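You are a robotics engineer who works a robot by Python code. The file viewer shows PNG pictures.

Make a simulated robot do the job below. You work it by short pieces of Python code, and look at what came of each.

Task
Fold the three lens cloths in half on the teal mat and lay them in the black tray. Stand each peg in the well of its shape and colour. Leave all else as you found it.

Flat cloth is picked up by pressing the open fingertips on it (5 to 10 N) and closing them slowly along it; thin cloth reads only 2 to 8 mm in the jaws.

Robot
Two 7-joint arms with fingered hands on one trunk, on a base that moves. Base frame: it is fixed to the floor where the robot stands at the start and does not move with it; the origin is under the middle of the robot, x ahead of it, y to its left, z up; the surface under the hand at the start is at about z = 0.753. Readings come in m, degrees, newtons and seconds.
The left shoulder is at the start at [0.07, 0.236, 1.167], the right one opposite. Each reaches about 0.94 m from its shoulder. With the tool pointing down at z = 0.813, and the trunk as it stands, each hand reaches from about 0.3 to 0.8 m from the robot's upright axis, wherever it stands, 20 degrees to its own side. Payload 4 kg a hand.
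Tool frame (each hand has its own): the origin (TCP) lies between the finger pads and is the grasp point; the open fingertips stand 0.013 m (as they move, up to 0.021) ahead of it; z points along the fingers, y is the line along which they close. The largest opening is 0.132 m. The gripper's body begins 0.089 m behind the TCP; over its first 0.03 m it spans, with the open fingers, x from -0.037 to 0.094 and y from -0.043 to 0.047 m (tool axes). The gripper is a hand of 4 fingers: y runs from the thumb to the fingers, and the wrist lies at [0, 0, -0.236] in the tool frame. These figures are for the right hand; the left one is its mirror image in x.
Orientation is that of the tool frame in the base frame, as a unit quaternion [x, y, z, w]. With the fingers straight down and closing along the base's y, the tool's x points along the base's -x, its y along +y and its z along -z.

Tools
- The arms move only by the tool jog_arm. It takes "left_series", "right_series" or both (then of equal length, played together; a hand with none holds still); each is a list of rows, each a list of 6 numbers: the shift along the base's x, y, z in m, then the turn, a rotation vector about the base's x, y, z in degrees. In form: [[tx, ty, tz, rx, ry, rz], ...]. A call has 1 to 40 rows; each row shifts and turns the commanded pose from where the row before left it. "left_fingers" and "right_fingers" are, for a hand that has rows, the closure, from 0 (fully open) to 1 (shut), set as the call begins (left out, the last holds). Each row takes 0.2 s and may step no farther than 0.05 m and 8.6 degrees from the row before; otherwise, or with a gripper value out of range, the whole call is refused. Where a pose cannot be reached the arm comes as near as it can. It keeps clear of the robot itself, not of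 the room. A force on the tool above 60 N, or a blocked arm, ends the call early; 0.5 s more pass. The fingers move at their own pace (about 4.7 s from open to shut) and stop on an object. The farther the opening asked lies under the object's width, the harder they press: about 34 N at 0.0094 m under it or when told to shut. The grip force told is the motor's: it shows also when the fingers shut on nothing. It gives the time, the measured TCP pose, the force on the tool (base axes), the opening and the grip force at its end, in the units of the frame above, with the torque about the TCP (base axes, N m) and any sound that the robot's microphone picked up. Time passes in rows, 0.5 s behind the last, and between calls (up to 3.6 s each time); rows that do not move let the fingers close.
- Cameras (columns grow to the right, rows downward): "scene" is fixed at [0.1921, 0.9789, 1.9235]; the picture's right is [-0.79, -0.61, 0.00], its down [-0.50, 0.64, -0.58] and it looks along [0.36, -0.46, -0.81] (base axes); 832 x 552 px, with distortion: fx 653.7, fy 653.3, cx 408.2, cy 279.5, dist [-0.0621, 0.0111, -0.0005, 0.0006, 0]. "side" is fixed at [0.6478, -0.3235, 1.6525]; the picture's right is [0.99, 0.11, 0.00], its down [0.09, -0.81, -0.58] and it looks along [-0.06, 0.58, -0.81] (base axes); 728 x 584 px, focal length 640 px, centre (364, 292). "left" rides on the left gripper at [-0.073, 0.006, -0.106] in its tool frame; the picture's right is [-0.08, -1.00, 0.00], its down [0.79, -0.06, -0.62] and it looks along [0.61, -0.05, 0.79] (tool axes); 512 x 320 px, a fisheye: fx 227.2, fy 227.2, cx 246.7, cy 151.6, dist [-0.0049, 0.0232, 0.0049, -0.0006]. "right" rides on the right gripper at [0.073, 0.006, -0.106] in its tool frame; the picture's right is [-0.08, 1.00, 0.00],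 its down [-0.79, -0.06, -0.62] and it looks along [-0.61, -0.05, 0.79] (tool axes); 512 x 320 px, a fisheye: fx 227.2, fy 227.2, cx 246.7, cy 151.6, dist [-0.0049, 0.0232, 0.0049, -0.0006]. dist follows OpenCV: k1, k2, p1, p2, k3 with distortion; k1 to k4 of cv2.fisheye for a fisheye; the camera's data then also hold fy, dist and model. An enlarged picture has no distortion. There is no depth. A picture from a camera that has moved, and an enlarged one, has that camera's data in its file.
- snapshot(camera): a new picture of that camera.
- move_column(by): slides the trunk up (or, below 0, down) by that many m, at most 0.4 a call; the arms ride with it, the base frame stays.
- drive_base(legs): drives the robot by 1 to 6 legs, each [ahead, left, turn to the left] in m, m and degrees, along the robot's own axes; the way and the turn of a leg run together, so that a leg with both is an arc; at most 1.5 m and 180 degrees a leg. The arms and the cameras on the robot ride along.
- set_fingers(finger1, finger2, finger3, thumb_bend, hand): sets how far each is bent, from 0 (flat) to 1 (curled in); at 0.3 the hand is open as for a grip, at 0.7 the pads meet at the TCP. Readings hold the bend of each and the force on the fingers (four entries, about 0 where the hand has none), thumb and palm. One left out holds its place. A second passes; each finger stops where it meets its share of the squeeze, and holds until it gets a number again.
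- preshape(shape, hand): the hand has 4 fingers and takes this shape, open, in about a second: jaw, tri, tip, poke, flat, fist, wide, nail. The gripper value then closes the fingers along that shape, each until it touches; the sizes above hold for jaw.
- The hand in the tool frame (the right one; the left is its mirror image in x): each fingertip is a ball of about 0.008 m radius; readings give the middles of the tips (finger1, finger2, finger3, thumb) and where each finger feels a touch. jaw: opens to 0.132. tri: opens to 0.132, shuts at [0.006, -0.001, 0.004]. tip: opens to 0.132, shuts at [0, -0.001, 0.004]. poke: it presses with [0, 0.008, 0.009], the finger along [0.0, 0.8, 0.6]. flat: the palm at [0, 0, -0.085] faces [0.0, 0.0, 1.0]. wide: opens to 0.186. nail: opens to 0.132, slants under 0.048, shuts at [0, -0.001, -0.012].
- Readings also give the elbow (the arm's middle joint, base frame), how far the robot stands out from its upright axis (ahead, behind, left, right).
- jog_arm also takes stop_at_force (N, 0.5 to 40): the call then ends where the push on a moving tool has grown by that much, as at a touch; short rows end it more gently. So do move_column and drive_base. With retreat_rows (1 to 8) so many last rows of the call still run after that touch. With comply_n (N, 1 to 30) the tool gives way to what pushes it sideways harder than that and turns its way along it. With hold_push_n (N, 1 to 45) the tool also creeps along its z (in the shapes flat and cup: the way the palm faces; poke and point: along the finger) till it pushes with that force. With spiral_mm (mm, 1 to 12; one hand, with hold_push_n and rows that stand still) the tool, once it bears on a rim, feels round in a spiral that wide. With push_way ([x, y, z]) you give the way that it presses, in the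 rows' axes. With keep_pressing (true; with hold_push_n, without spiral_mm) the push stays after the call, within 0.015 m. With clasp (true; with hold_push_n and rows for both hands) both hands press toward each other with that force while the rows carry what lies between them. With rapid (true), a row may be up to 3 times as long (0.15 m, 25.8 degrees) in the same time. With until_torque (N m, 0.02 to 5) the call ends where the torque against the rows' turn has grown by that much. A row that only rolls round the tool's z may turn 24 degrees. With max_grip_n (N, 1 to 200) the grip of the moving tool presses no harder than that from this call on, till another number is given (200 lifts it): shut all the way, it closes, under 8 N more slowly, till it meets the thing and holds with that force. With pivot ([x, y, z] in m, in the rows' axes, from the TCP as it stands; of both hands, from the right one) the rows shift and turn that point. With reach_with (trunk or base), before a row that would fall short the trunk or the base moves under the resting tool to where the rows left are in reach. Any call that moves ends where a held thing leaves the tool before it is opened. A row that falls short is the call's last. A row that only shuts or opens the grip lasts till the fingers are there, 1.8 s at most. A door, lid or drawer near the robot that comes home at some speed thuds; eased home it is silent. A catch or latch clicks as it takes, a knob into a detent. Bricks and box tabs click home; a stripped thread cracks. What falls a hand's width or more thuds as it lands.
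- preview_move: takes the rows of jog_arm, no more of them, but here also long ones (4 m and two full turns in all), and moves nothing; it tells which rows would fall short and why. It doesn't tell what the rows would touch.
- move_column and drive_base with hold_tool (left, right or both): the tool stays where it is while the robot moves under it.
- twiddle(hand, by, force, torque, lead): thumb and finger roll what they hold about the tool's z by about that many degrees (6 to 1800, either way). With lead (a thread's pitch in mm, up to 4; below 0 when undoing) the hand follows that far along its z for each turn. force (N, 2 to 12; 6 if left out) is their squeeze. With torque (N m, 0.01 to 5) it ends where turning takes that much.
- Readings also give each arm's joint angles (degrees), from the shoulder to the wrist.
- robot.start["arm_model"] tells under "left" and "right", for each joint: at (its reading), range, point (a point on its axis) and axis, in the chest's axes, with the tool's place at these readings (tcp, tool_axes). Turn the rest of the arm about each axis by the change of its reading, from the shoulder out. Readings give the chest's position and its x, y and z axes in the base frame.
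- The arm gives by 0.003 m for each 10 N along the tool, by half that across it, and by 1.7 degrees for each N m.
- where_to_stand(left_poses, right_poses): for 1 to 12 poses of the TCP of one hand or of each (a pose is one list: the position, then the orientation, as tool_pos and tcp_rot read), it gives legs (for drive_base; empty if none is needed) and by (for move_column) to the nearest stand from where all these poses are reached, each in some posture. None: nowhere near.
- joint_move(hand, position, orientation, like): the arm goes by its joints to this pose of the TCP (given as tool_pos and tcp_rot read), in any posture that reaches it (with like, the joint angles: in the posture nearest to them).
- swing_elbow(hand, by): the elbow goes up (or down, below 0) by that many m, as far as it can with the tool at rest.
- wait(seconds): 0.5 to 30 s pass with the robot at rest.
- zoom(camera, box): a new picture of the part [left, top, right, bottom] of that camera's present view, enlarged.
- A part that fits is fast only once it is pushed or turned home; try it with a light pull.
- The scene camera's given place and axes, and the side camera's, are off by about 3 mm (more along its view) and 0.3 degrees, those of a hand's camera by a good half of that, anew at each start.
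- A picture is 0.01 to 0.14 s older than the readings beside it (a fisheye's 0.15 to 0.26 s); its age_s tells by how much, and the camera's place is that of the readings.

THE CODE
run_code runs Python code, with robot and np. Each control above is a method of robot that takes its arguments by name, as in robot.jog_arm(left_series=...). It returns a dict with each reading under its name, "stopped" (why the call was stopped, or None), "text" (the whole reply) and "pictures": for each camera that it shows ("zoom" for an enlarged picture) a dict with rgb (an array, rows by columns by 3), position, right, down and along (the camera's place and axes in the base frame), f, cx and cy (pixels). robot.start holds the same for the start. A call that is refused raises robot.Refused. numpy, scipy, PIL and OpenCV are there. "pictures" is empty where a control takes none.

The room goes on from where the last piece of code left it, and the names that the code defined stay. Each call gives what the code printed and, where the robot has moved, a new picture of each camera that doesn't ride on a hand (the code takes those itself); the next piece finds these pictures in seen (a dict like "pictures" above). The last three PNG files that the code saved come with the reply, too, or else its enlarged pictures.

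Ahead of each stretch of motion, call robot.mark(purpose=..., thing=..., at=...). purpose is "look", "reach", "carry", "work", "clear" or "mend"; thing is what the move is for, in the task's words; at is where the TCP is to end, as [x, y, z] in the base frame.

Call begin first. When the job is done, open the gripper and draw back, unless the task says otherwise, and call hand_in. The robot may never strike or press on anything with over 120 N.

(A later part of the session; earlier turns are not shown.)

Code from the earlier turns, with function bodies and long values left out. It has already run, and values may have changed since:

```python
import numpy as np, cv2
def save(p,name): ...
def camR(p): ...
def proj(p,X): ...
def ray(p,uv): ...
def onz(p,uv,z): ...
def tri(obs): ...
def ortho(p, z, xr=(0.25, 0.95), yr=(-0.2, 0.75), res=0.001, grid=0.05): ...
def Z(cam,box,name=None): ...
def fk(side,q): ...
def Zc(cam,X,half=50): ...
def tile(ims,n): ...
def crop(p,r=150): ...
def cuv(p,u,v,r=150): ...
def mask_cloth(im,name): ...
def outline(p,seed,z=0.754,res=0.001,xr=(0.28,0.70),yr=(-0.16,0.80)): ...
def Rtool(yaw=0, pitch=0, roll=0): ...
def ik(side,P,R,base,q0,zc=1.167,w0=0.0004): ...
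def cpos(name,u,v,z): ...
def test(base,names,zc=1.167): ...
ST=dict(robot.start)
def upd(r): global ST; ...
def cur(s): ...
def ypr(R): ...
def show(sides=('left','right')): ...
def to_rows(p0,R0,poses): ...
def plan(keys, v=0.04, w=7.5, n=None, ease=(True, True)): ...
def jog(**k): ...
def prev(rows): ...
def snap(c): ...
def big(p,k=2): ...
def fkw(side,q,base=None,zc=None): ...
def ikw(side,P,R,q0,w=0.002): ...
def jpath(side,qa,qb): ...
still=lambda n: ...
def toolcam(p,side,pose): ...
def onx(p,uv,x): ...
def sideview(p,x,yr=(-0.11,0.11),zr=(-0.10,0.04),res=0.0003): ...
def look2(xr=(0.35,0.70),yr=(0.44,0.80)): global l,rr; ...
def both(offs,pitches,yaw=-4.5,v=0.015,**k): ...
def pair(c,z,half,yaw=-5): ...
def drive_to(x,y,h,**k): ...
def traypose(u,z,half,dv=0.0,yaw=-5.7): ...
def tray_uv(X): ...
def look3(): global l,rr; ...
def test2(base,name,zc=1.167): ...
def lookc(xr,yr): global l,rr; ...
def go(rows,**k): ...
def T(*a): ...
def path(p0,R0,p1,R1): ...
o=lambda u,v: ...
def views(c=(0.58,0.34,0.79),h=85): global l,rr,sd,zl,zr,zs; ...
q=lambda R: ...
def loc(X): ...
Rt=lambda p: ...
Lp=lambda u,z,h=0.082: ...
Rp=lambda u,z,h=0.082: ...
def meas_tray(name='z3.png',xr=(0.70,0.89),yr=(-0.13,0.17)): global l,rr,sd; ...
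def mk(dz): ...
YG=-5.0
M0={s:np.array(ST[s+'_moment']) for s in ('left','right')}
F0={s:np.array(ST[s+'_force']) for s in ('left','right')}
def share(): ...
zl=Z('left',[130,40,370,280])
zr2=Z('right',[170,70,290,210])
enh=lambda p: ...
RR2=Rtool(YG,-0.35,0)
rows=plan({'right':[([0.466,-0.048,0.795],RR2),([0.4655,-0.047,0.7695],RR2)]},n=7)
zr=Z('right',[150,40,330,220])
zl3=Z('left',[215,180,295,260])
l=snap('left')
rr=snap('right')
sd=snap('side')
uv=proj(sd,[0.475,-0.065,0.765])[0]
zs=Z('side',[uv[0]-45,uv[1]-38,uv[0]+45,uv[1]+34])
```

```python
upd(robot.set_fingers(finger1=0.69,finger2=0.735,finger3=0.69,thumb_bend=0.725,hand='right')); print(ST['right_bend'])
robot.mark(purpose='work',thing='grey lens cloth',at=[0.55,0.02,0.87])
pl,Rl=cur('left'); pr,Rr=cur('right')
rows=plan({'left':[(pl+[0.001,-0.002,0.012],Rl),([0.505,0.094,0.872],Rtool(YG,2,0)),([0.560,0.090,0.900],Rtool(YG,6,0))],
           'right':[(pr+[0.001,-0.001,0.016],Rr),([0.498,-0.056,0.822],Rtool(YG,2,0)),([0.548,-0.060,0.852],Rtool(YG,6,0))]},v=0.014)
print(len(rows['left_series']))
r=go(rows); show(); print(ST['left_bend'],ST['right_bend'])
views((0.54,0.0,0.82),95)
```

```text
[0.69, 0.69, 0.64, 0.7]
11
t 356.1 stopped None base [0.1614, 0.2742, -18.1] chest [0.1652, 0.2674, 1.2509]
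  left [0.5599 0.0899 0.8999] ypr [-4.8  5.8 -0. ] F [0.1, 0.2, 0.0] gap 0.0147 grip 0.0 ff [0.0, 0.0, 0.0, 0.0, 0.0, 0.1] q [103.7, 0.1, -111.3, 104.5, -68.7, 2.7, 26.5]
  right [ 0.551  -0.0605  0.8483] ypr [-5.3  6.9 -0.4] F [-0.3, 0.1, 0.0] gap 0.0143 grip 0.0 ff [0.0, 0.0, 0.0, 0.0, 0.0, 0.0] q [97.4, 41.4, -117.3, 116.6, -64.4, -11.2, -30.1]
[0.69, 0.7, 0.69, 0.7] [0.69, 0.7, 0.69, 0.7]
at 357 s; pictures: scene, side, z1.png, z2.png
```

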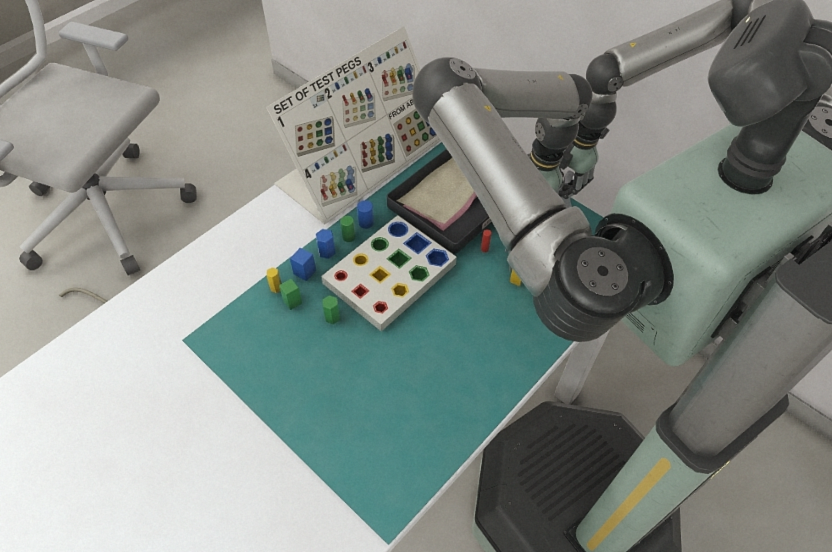

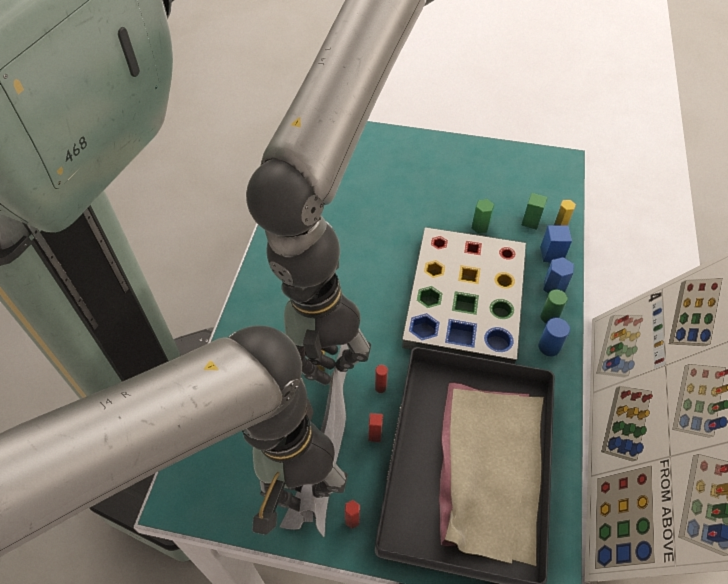

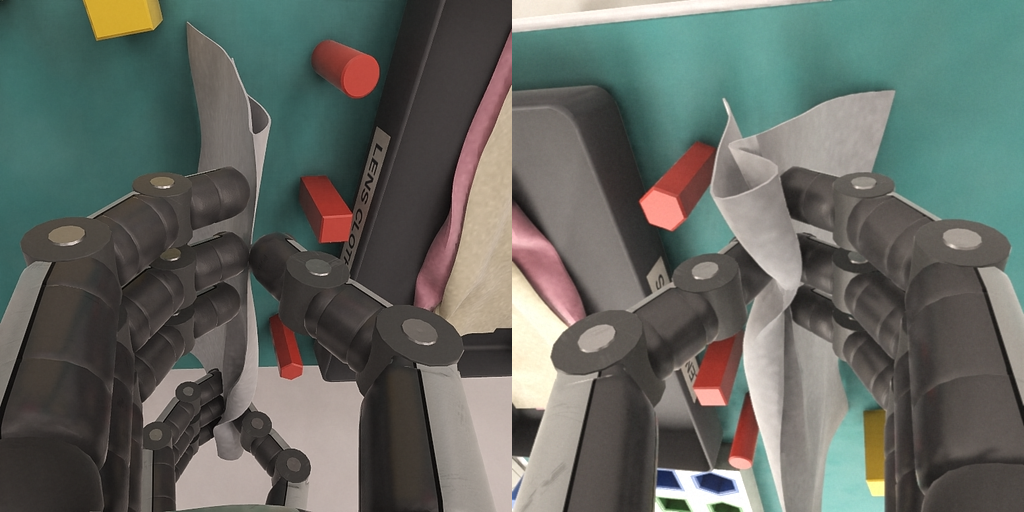

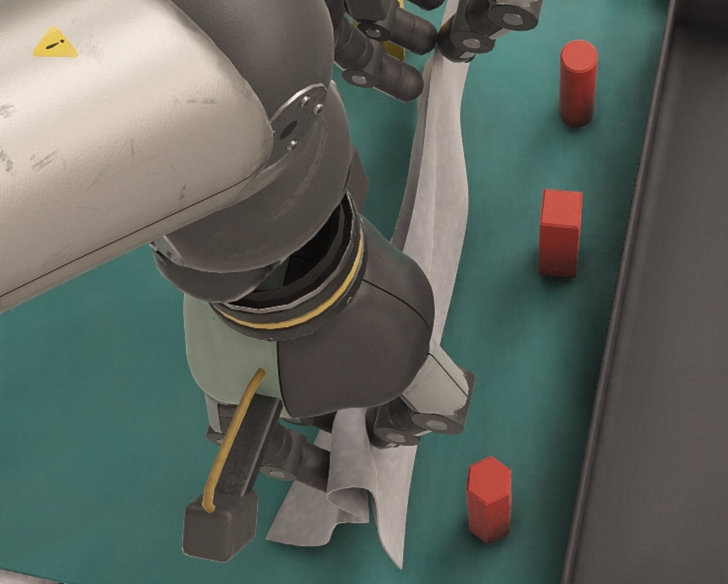

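```python
print('near R'); T((zr,o(895,91)),(zs,(266,541)))
print('far R'); T((zr,o(724,98)),(zs,(402,569)))
for z in (0.755,0.765,0.775,0.785): print(z,np.round(onz(zr,o(895,91),z)[0],3),np.round(onz(zs,(266,541),z)[0],3),'|',np.round(onz(zr,o(724,98),z)[0],3),np.round(onz(zs,(402,569),z)[0],3),'| L',np.round(onz(zl,(187,22),z)[0],3))
zl3=Z('left',[200,160,280,250]); zr3=Z('right',[220,180,320,290]); save(tile([zl3['rgb'],zr3['rgb']],2),'z1.png')
```

```text
near R
[ 0.5008 -0.0802  0.7094] [0.0024 0.0024]
far R
[ 0.5728 -0.1074  0.7998] [0.0029 0.0029]
0.755 [ 0.507 -0.088  0.755] [ 0.507 -0.094  0.755] | [ 0.587 -0.097  0.755] [ 0.568 -0.099  0.755] | L [0.543 0.147 0.755]
0.765 [ 0.508 -0.09   0.765] [ 0.508 -0.096  0.765] | [ 0.584 -0.099  0.765] [ 0.569 -0.102  0.765] | L [0.543 0.147 0.765]
0.775 [ 0.509 -0.092  0.775] [ 0.51  -0.099  0.775] | [ 0.581 -0.1    0.775] [ 0.57  -0.104  0.775] | L [0.544 0.148 0.775]
0.785 [ 0.51  -0.094  0.785] [ 0.511 -0.102  0.785] | [ 0.578 -0.102  0.785] [ 0.571 -0.107  0.785] | L [0.544 0.149 0.785]
at 360 s; pictures: z1.png
```

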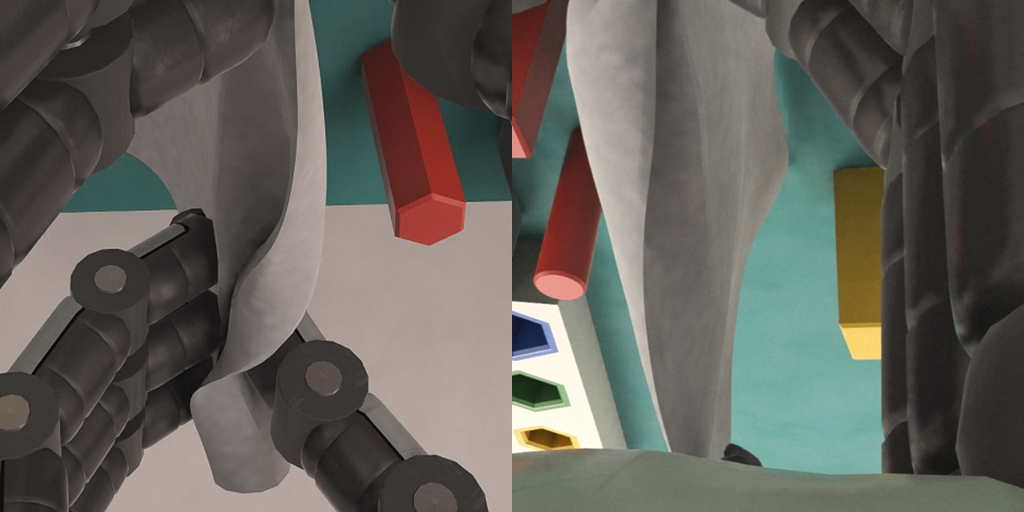

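```python
robot.mark(purpose='work',thing='grey lens cloth',at=[0.426,0.023,0.783])
Rg=lambda p:Rtool(YG,p,0)
rows=plan({'left':[([0.553,0.090,0.908],Rg(8)),([0.514,0.093,0.879],Rg(12)),([0.466,0.095,0.829],Rg(12)),([0.421,0.098,0.786],Rg(5))],
           'right':[([0.545,-0.062,0.884],Rg(8)),([0.505,-0.060,0.855],Rg(12)),([0.464,-0.057,0.813],Rg(12)),([0.432,-0.055,0.781],Rg(5))]},v=0.017)
print(len(rows['left_series']))
r=go(rows); show()
robot.mark(purpose='clear',thing='grey lens cloth',at=[0.39,0.025,0.81])
pl,Rl=cur('left'); pr,Rr=cur('right')
rows=plan({'left':[(pl+[-0.026,0.001,0.0],Rg(-3)),(pl+[-0.018,0.0,0.024],Rg(-3))],'right':[(pr+[-0.062,0.004,0.0],Rg(0)),(pr+[-0.055,0.002,0.028],Rg(0))]},n=11,ease=(False,True))
r=go(rows,left_fingers=0.72,right_fingers=0.72); show()
views((0.46,0.02,0.77),100)
l=snap('left'); rr=snap('right')
save(tile([ortho(p,z,(0.33,0.62),(-0.14,0.19),0.0006) for p,z in ((l,0.757),(rr,0.7545),(sd,0.754))],2),'z3.png')
```

```text
15
t 363.1 stopped None base [0.1614, 0.2742, -18.1] chest [0.1644, 0.2672, 1.2516]
  left [0.4209 0.0976 0.7859] ypr [-4.7  5.1 -0. ] F [0.2, 0.2, 0.2] gap 0.015 grip 0.1 ff [0.0, 0.0, 0.0, 0.0, 0.0, 0.1] q [89.8, -14.6, -119.4, 107.7, -65.5, -12.6, 44.0]
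  right [ 0.4321 -0.0554  0.7809] ypr [-5.   4.9  0.1] F [-0.3, 0.4, 0.0] gap 0.0143 grip 0.0 ff [0.0, 0.0, 0.0, 0.1, 0.0, 0.1] q [88.6, 49.5, -124.8, 128.6, -58.3, -26.5, -30.5]
t 366.0 stopped None base [0.1614, 0.2742, -18.1] chest [0.1641, 0.2672, 1.2512]
  left [0.4026 0.0983 0.8102] ypr [-5.3 -2.9  0.2] F [0.1, 0.2, 0.0] gap 0.0371 grip 0.0 ff [0.0, 0.0, 0.0, 0.1, 0.0, 0.0] q [87.7, -8.9, -112.4, 108.9, -68.0, -6.9, 39.0]
  right [ 0.3769 -0.0525  0.8086] ypr [-4.9  0.1  0.1] F [-0.2, 0.0, -0.2] gap 0.0374 grip 0.1 ff [0.1, 0.0, 0.0, 0.0, 0.1, 0.1] q [88.8, 54.2, -121.3, 137.2, -67.2, -23.8, -24.7]
at 366 s; pictures: scene, side, z1.png, z2.png, z3.png
```

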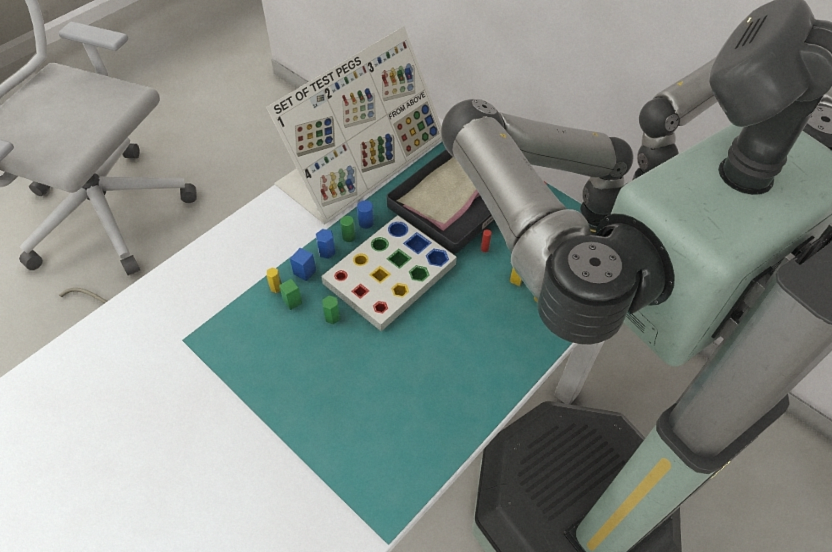

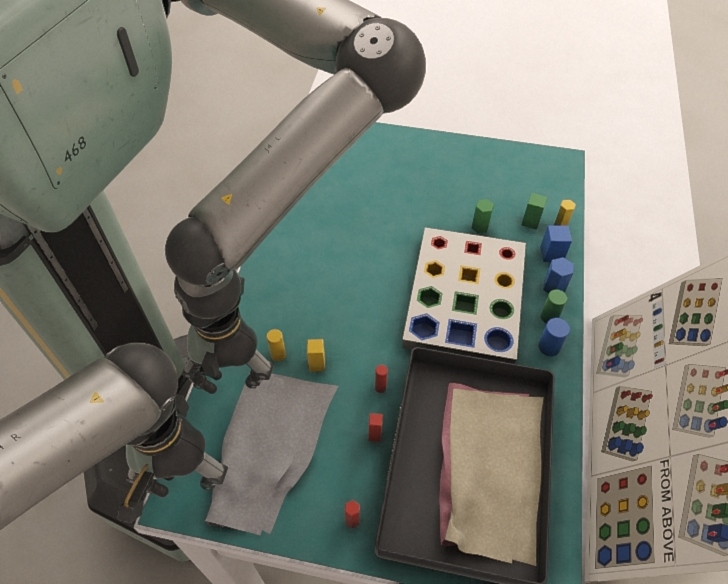

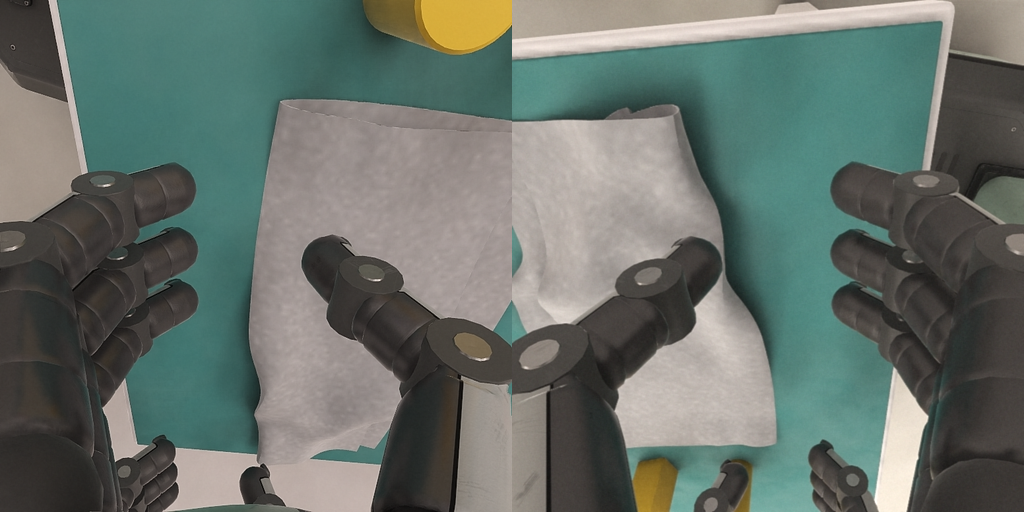

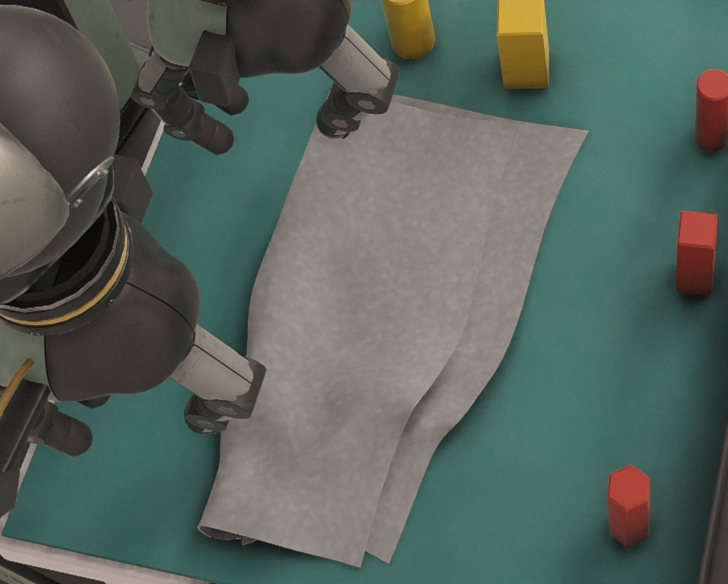

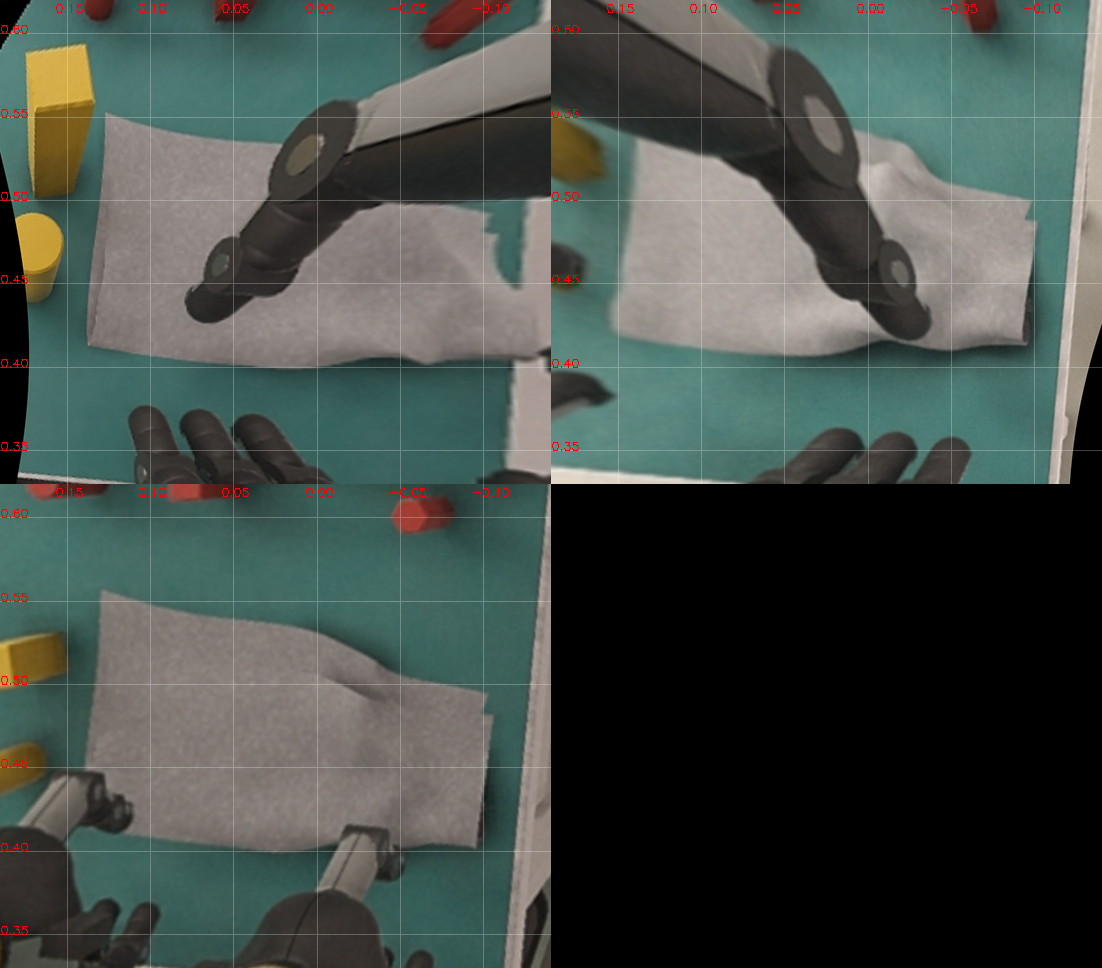

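```python
uv=proj(sd,[0.435,-0.09,0.765])[0]
zs2=Z('side',[uv[0]-40,uv[1]-34,uv[0]+40,uv[1]+30]); save(zs2,'z2.png')
zr2=Z('right',[150,40,250,140]); zl3=Z('left',[220,180,310,270]); save(tile([zl3['rgb'],zr2['rgb']],2),'z1.png')
print('fold end'); T((zr,o(676,108)),(zs,(199,528))); T((zr,o(676,108)),(zl,(260,462)))
print('left fold end'); T((zl,(281,101)),(zr,o(776,443)))
im=ortho(sd,0.755,(0.37,0.58),(-0.13,0.16),0.0004,0.02).astype(float); save(np.clip((im-110)*3+130,0,255).astype(np.uint8),'z3.png')
```

```text
fold end
[ 0.4083 -0.0998  0.7724] [0.002 0.002]
[ 0.4076 -0.0982  0.7749] [0.0003 0.0003]
left fold end
[0.415  0.1381 0.763 ] [0.0013 0.0013]
at 366 s; pictures: z2.png, z1.png, z3.png
```

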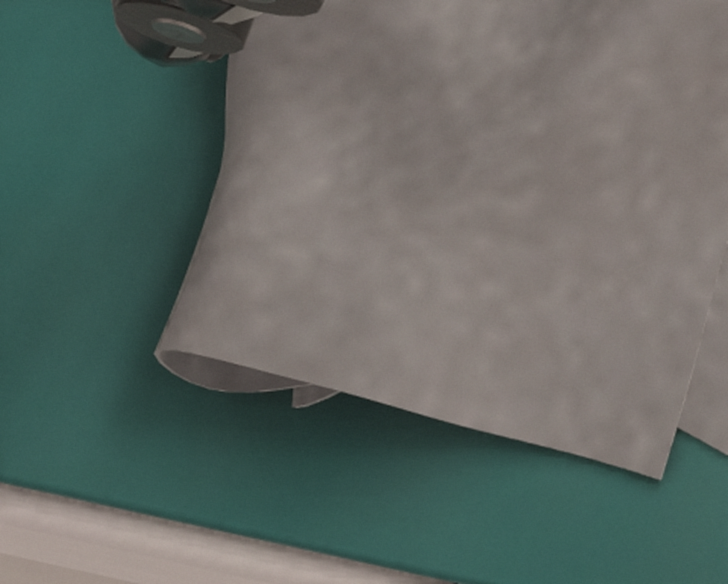

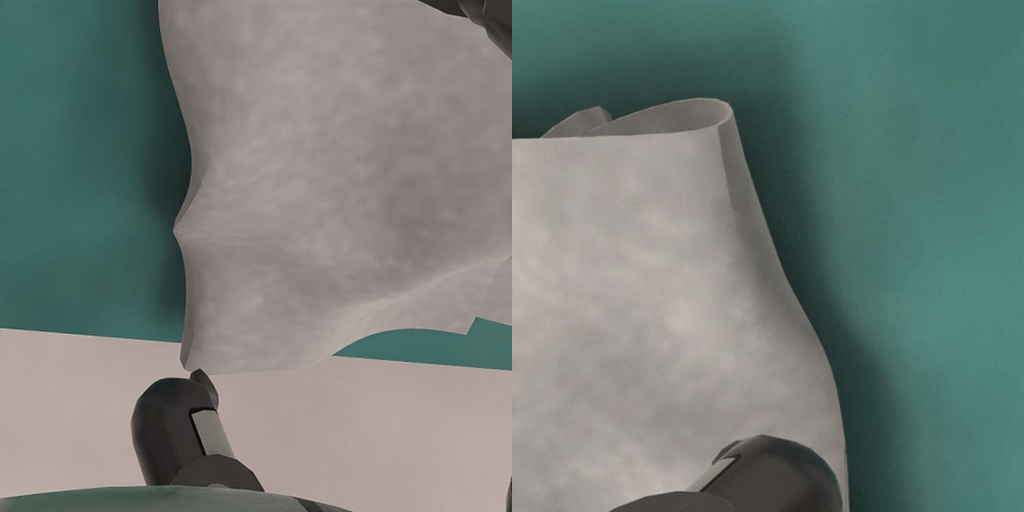

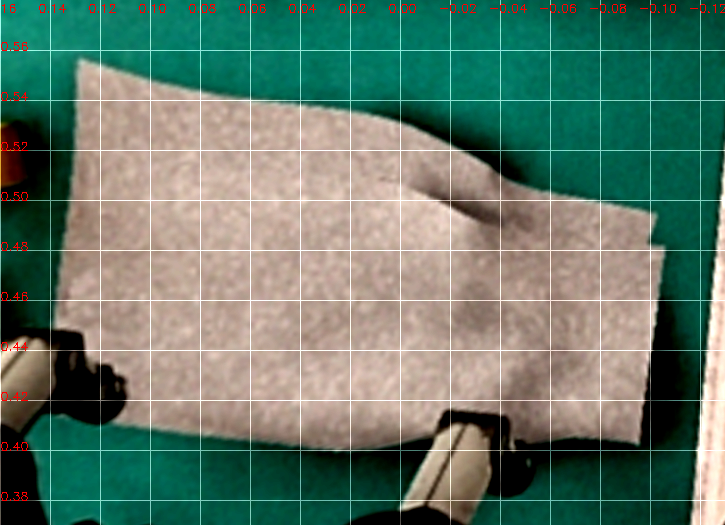

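```python
robot.mark(purpose='work',thing='grey lens cloth',at=[0.54,0.01,0.772])
rows=plan({'left':[([0.475,0.095,0.805],Rg(7)),([0.510,0.092,0.779],Rg(10))],'right':[([0.445,-0.062,0.806],Rg(7)),([0.476,-0.066,0.776],Rg(10))]},v=0.018)
print(len(rows['left_series']))
r=go(rows,left_fingers=0.95,right_fingers=0.95); show()
dg=np.array([np.cos(np.radians(YG)),np.sin(np.radians(YG)),0])
w=np.array([1,2,3,3,3,3,3,3,2,1],float); w/=w.sum()
r=jog(left_series=still(3)+[[*(dg*0.033*k),0,0,0] for k in w],right_series=still(3)+[[*(dg*0.058*k),0,0,0] for k in w],hold_push_n=4); show()
views((0.48,0.02,0.77),100)
l=snap('left'); rr=snap('right')
save(tile([ortho(p,z,(0.36,0.63),(-0.14,0.19),0.0006) for p,z in ((l,0.757),(rr,0.7545),(sd,0.754))],2),'z3.png')
```

```text
9
t 368.1 stopped None base [0.1614, 0.2742, -18.1] chest [0.1646, 0.2671, 1.2512]
  left [0.511  0.0911 0.7783] ypr [-4.8  9.9 -0.1] F [0.0, 0.3, 0.1] gap 0.0066 grip 0.0 ff [0.0, 0.0, 0.0, 0.0, 0.0, 0.0] q [88.5, -7.9, -119.4, 100.7, -66.5, -15.5, 31.4]
  right [ 0.4765 -0.0667  0.776 ] ypr [-5.   9.9 -0.1] F [-0.5, 0.4, 0.1] gap 0.007 grip 0.0 ff [0.1, 0.0, 0.0, 0.0, 0.0, 0.1] q [85.0, 50.6, -119.7, 123.9, -56.6, -29.0, -36.6]
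t 371.2 stopped None base [0.1614, 0.2742, -18.1] chest [0.164, 0.2675, 1.2513]
  left [0.5445 0.0886 0.7737] ypr [-4.8  9.8 -0.2] F [-1.1, 0.1, 2.4] gap 0.007 grip 0.1 ff [0.0, 0.0, 0.0, 0.1, 0.0, 0.0] q [88.5, -5.6, -120.2, 96.7, -64.2, -13.9, 25.3]
  right [ 0.5334 -0.0711  0.7698] ypr [-4.9  9.7 -0.1] F [-2.2, 0.3, 3.4] gap 0.0073 grip 0.1 ff [0.0, 0.1, 0.0, 0.0, 0.0, 0.0] q [84.4, 45.1, -116.8, 113.3, -56.3, -23.2, -39.8]
at 371 s; pictures: scene, side, z1.png, z2.png, z3.png
```

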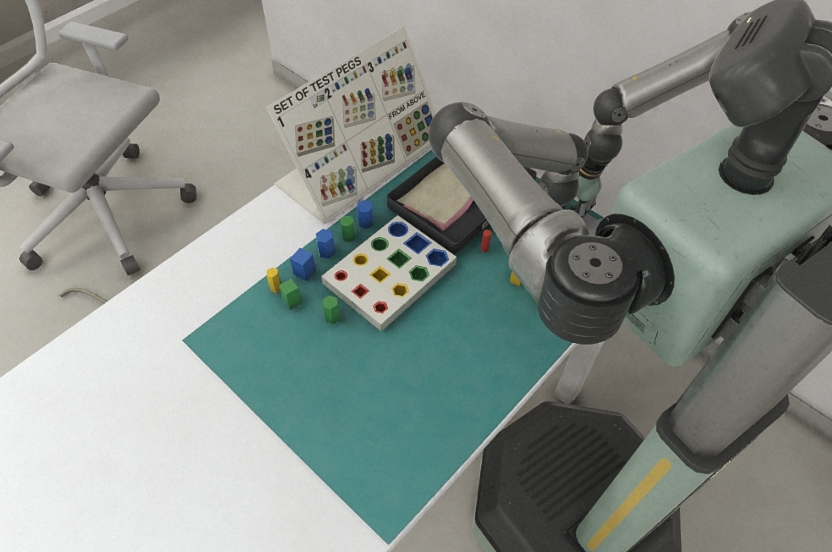

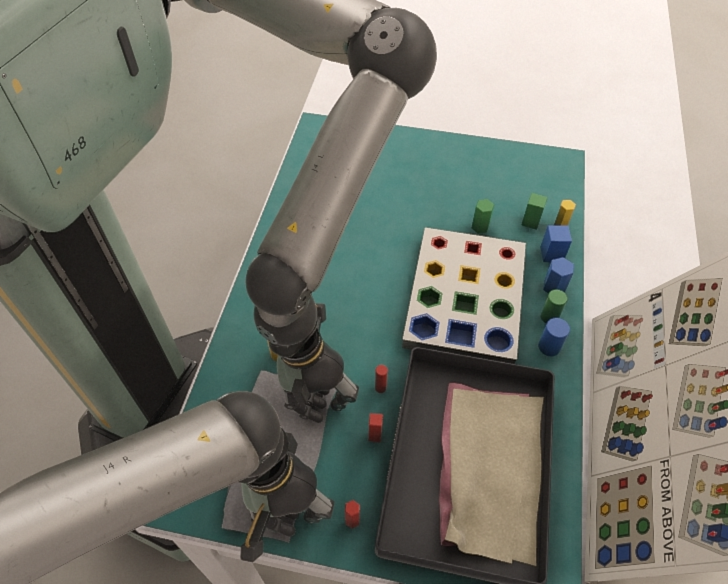

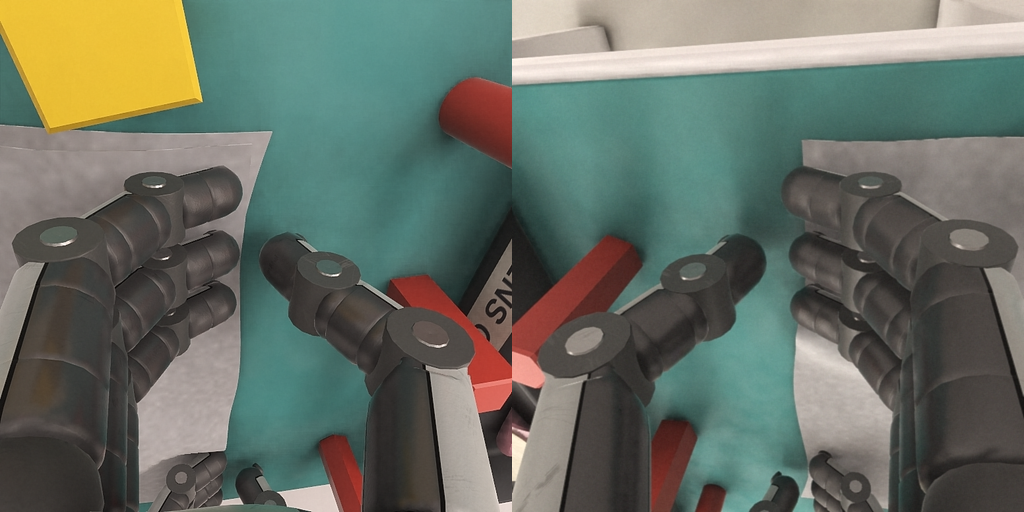

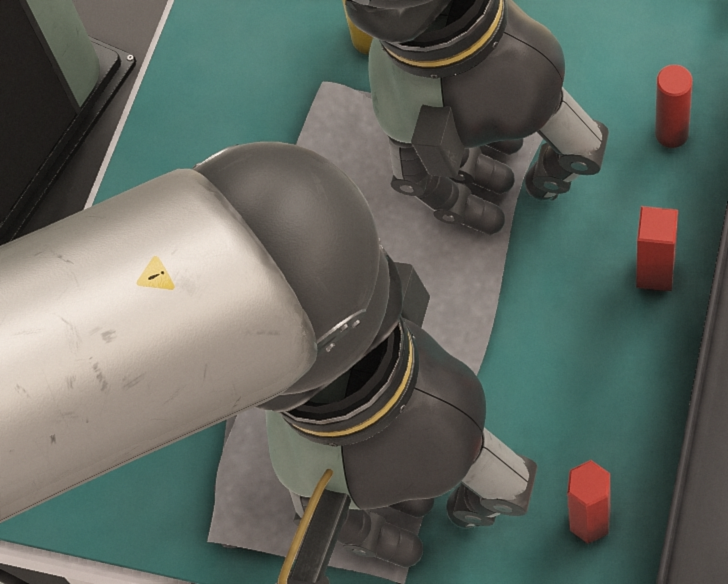

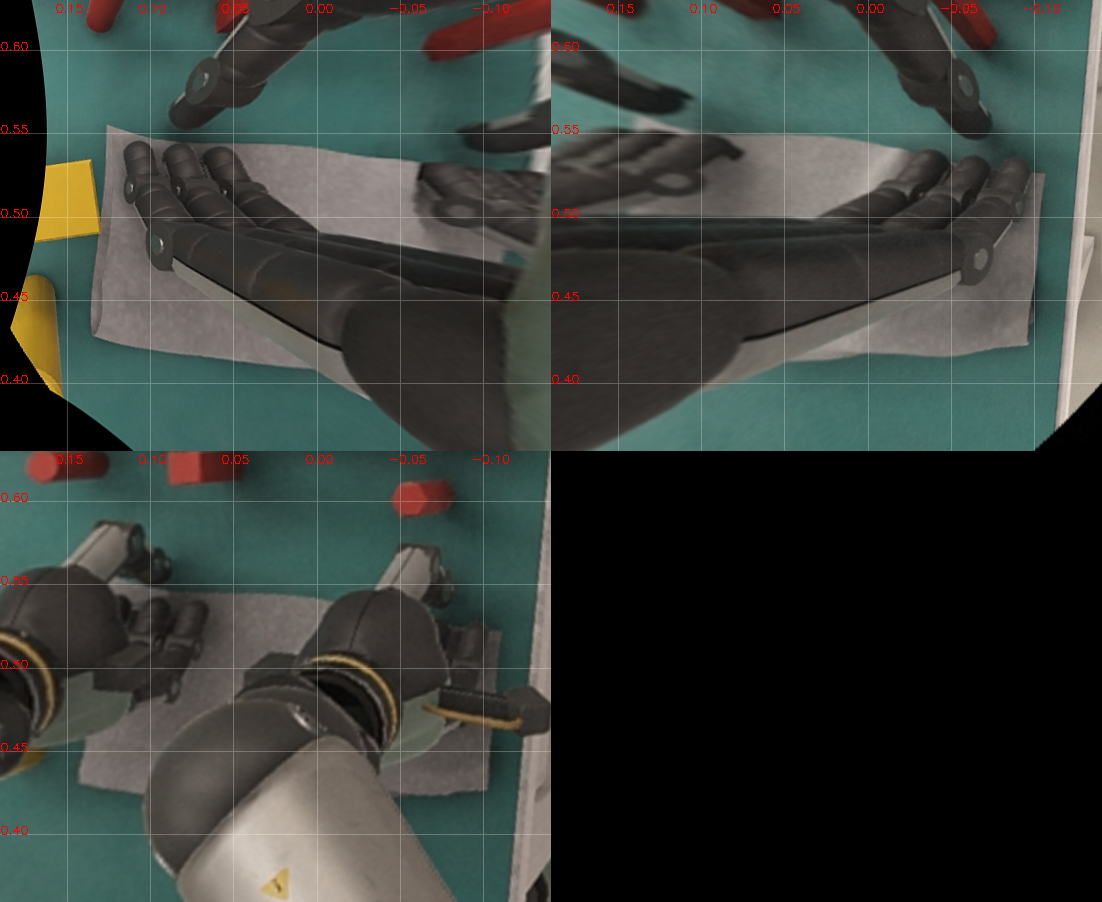

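```python
robot.mark(purpose='reach',thing='grey lens cloth',at=[0.43,0.02,0.805])
pl,Rl=cur('left'); pr,Rr=cur('right')
rows=plan({'left':[(pl+[-0.004,0,0.02],Rl),([0.48,0.094,0.812],Rg(3)),([0.435,0.097,0.806],Rg(-1))],'right':[(pr+[-0.004,0,0.02],Rr),([0.475,-0.064,0.813],Rg(3)),([0.430,-0.060,0.806],Rg(-1))]},v=0.02,ease=(False,True))
print(len(rows['left_series']))
r=go(rows,left_fingers=0.6,right_fingers=0.6); show()
views((0.47,0.0,0.77),100)
l=snap('left'); rr=snap('right')
save(tile([ortho(p,z,(0.36,0.60),(-0.14,0.19),0.0006) for p,z in ((l,0.757),(rr,0.7545),(sd,0.754))],2),'z3.png')
```

```text
8
t 373.5 stopped None base [0.1614, 0.2742, -18.1] chest [0.1645, 0.2674, 1.2521]
  left [0.4349 0.0967 0.8051] ypr [-5.1 -1.  -0. ] F [0.1, 0.2, 0.1] gap 0.0522 grip 0.0 ff [0.0, 0.0, 0.0, 0.0, 0.0, 0.1] q [87.7, -6.8, -113.2, 106.8, -67.9, -8.1, 35.2]
  right [ 0.431  -0.0599  0.8055] ypr [-5.4 -0.8 -0. ] F [0.1, 0.1, 0.2] gap 0.0522 grip 0.1 ff [0.0, 0.1, 0.0, 0.0, 0.0, 0.0] q [88.7, 50.0, -117.8, 127.6, -67.4, -17.3, -28.3]
at 374 s; pictures: scene, side, z1.png, z2.png, z3.png
```

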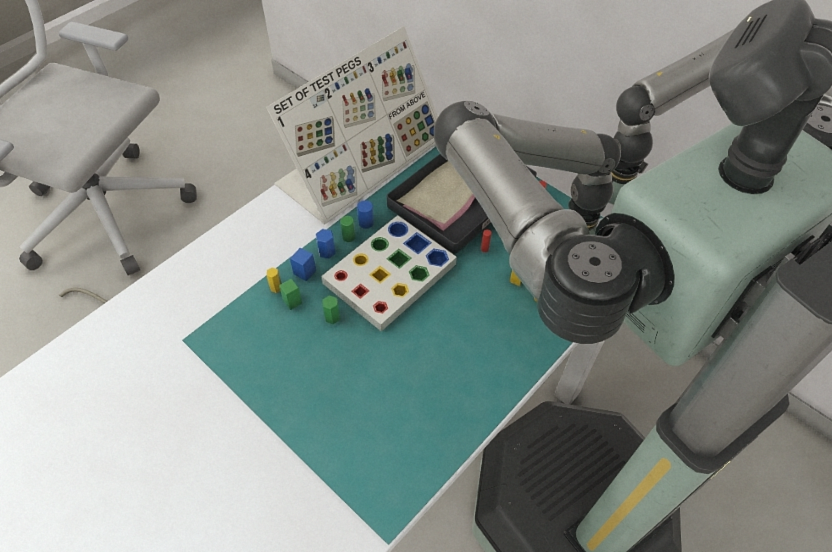

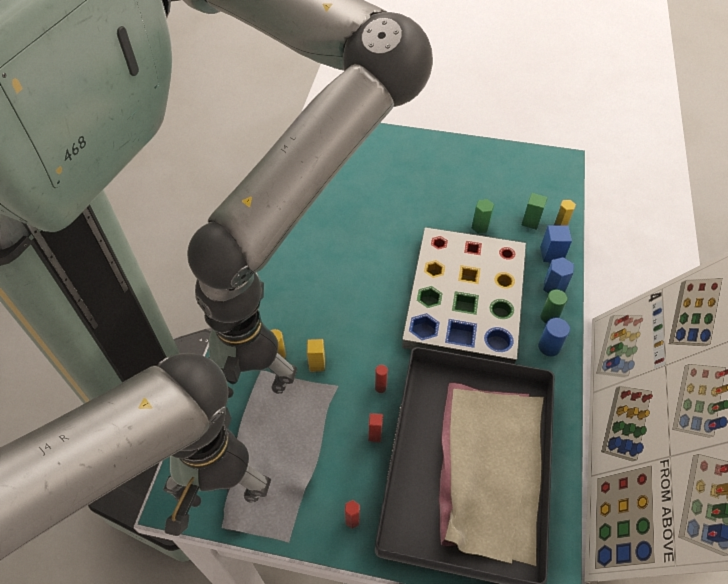

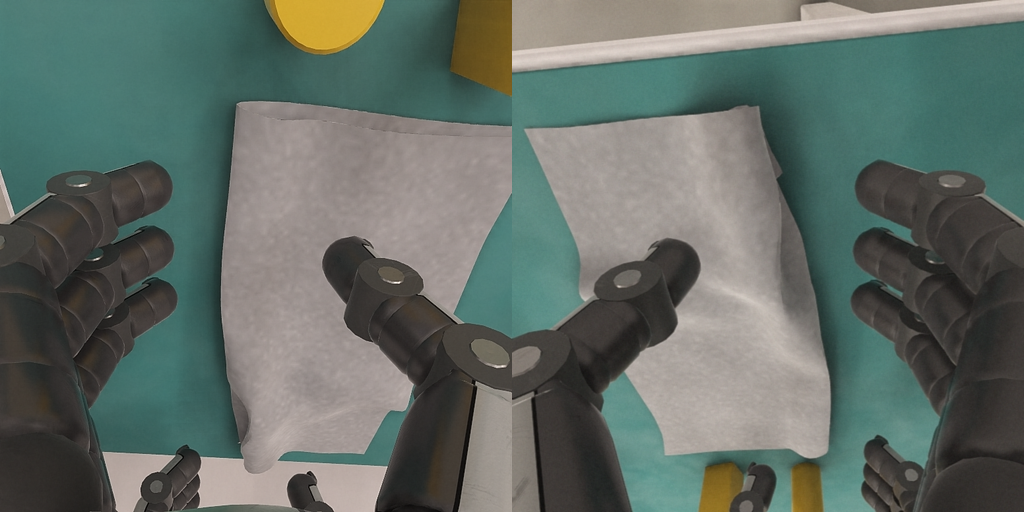

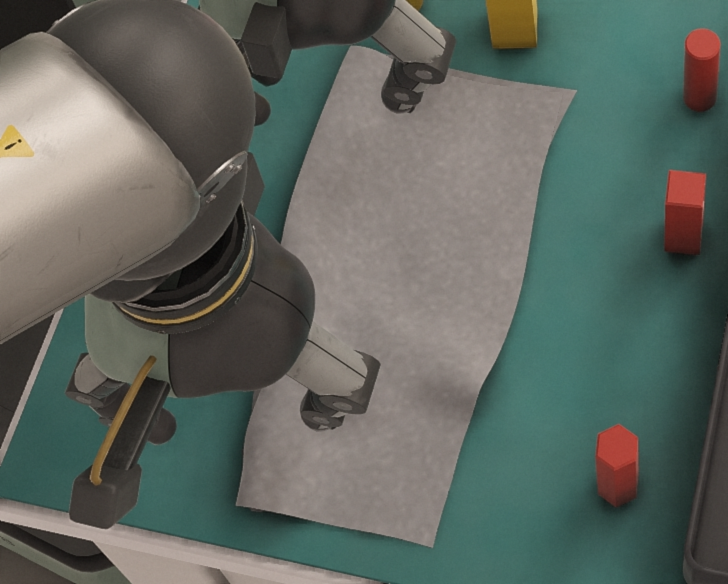

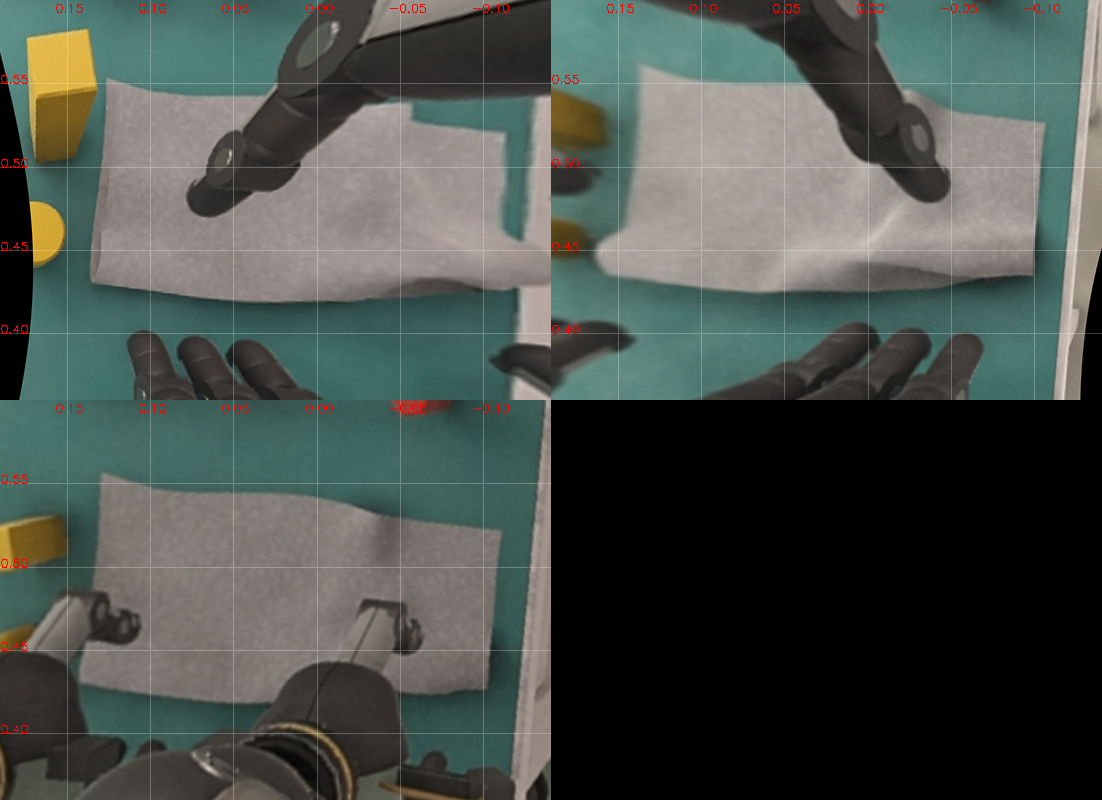

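```python
robot.mark(purpose='work',thing='grey lens cloth',at=[0.466,-0.065,0.768])
rows=plan({'left':[([0.4355,0.096,0.79],Rg(-1.2)),([0.4355,0.096,0.7735],Rg(-1.2))],'right':[([0.431,-0.061,0.792],Rg(-2.5)),([0.431,-0.062,0.7715],Rg(-2.5))]},n=7)
r=go(rows,right_fingers=0.36)
for s in ('left','right'): M0[s]=np.array(ST[s+'_moment']); F0[s]=np.array(ST[s+'_force'])
w=np.array([1,2,3,3,3,3,2,1],float); w/=w.sum()
r=jog(left_series=still(12),right_series=still(4)+[[*(dg*0.038*k),0,0,0] for k in w],hold_push_n=4); show(); sh=share()
zl=Z('left',[150,30,350,230]); zr=Z('right',[140,30,360,250]); save(tile([zl['rgb'],zr['rgb']],2),'z1.png')
l=snap('left'); rr=snap('right'); sd=snap('side')
save(tile([ortho(p,z,(0.36,0.60),(-0.14,0.19),0.0006) for p,z in ((l,0.757),(rr,0.7545),(sd,0.754))],2),'z3.png')
uv=proj(sd,[0.46,-0.085,0.765])[0]
zs2=Z('side',[uv[0]-50,uv[1]-42,uv[0]+50,uv[1]+38]); save(zs2,'z2.png')
```

```text
t 378.1 stopped None base [0.1614, 0.2742, -18.1] chest [0.1638, 0.2679, 1.252]
  left [0.4354 0.0963 0.772 ] ypr [-5.1 -0.7 -0.1] F [0.1, 0.9, 3.6] gap 0.0518 grip 0.1 ff [0.0, 0.1, 0.0, 0.0, 0.0, 0.0] q [84.2, -7.7, -116.4, 102.9, -65.6, -10.8, 32.4]
  right [ 0.4678 -0.0658  0.7686] ypr [-4.8 -2.2 -0.2] F [-3.6, 0.6, 5.1] gap 0.0843 grip 0.0 ff [0.0, 0.0, 0.0, 0.1, 3.5, 0.0] q [84.4, 44.9, -117.1, 115.4, -64.5, -14.8, -35.2]
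{'left': array([-0.15,  3.3 ]), 'right': array([-0.33,  5.1 ])}
at 378 s; pictures: scene, side, z1.png, z3.png, z2.png
```

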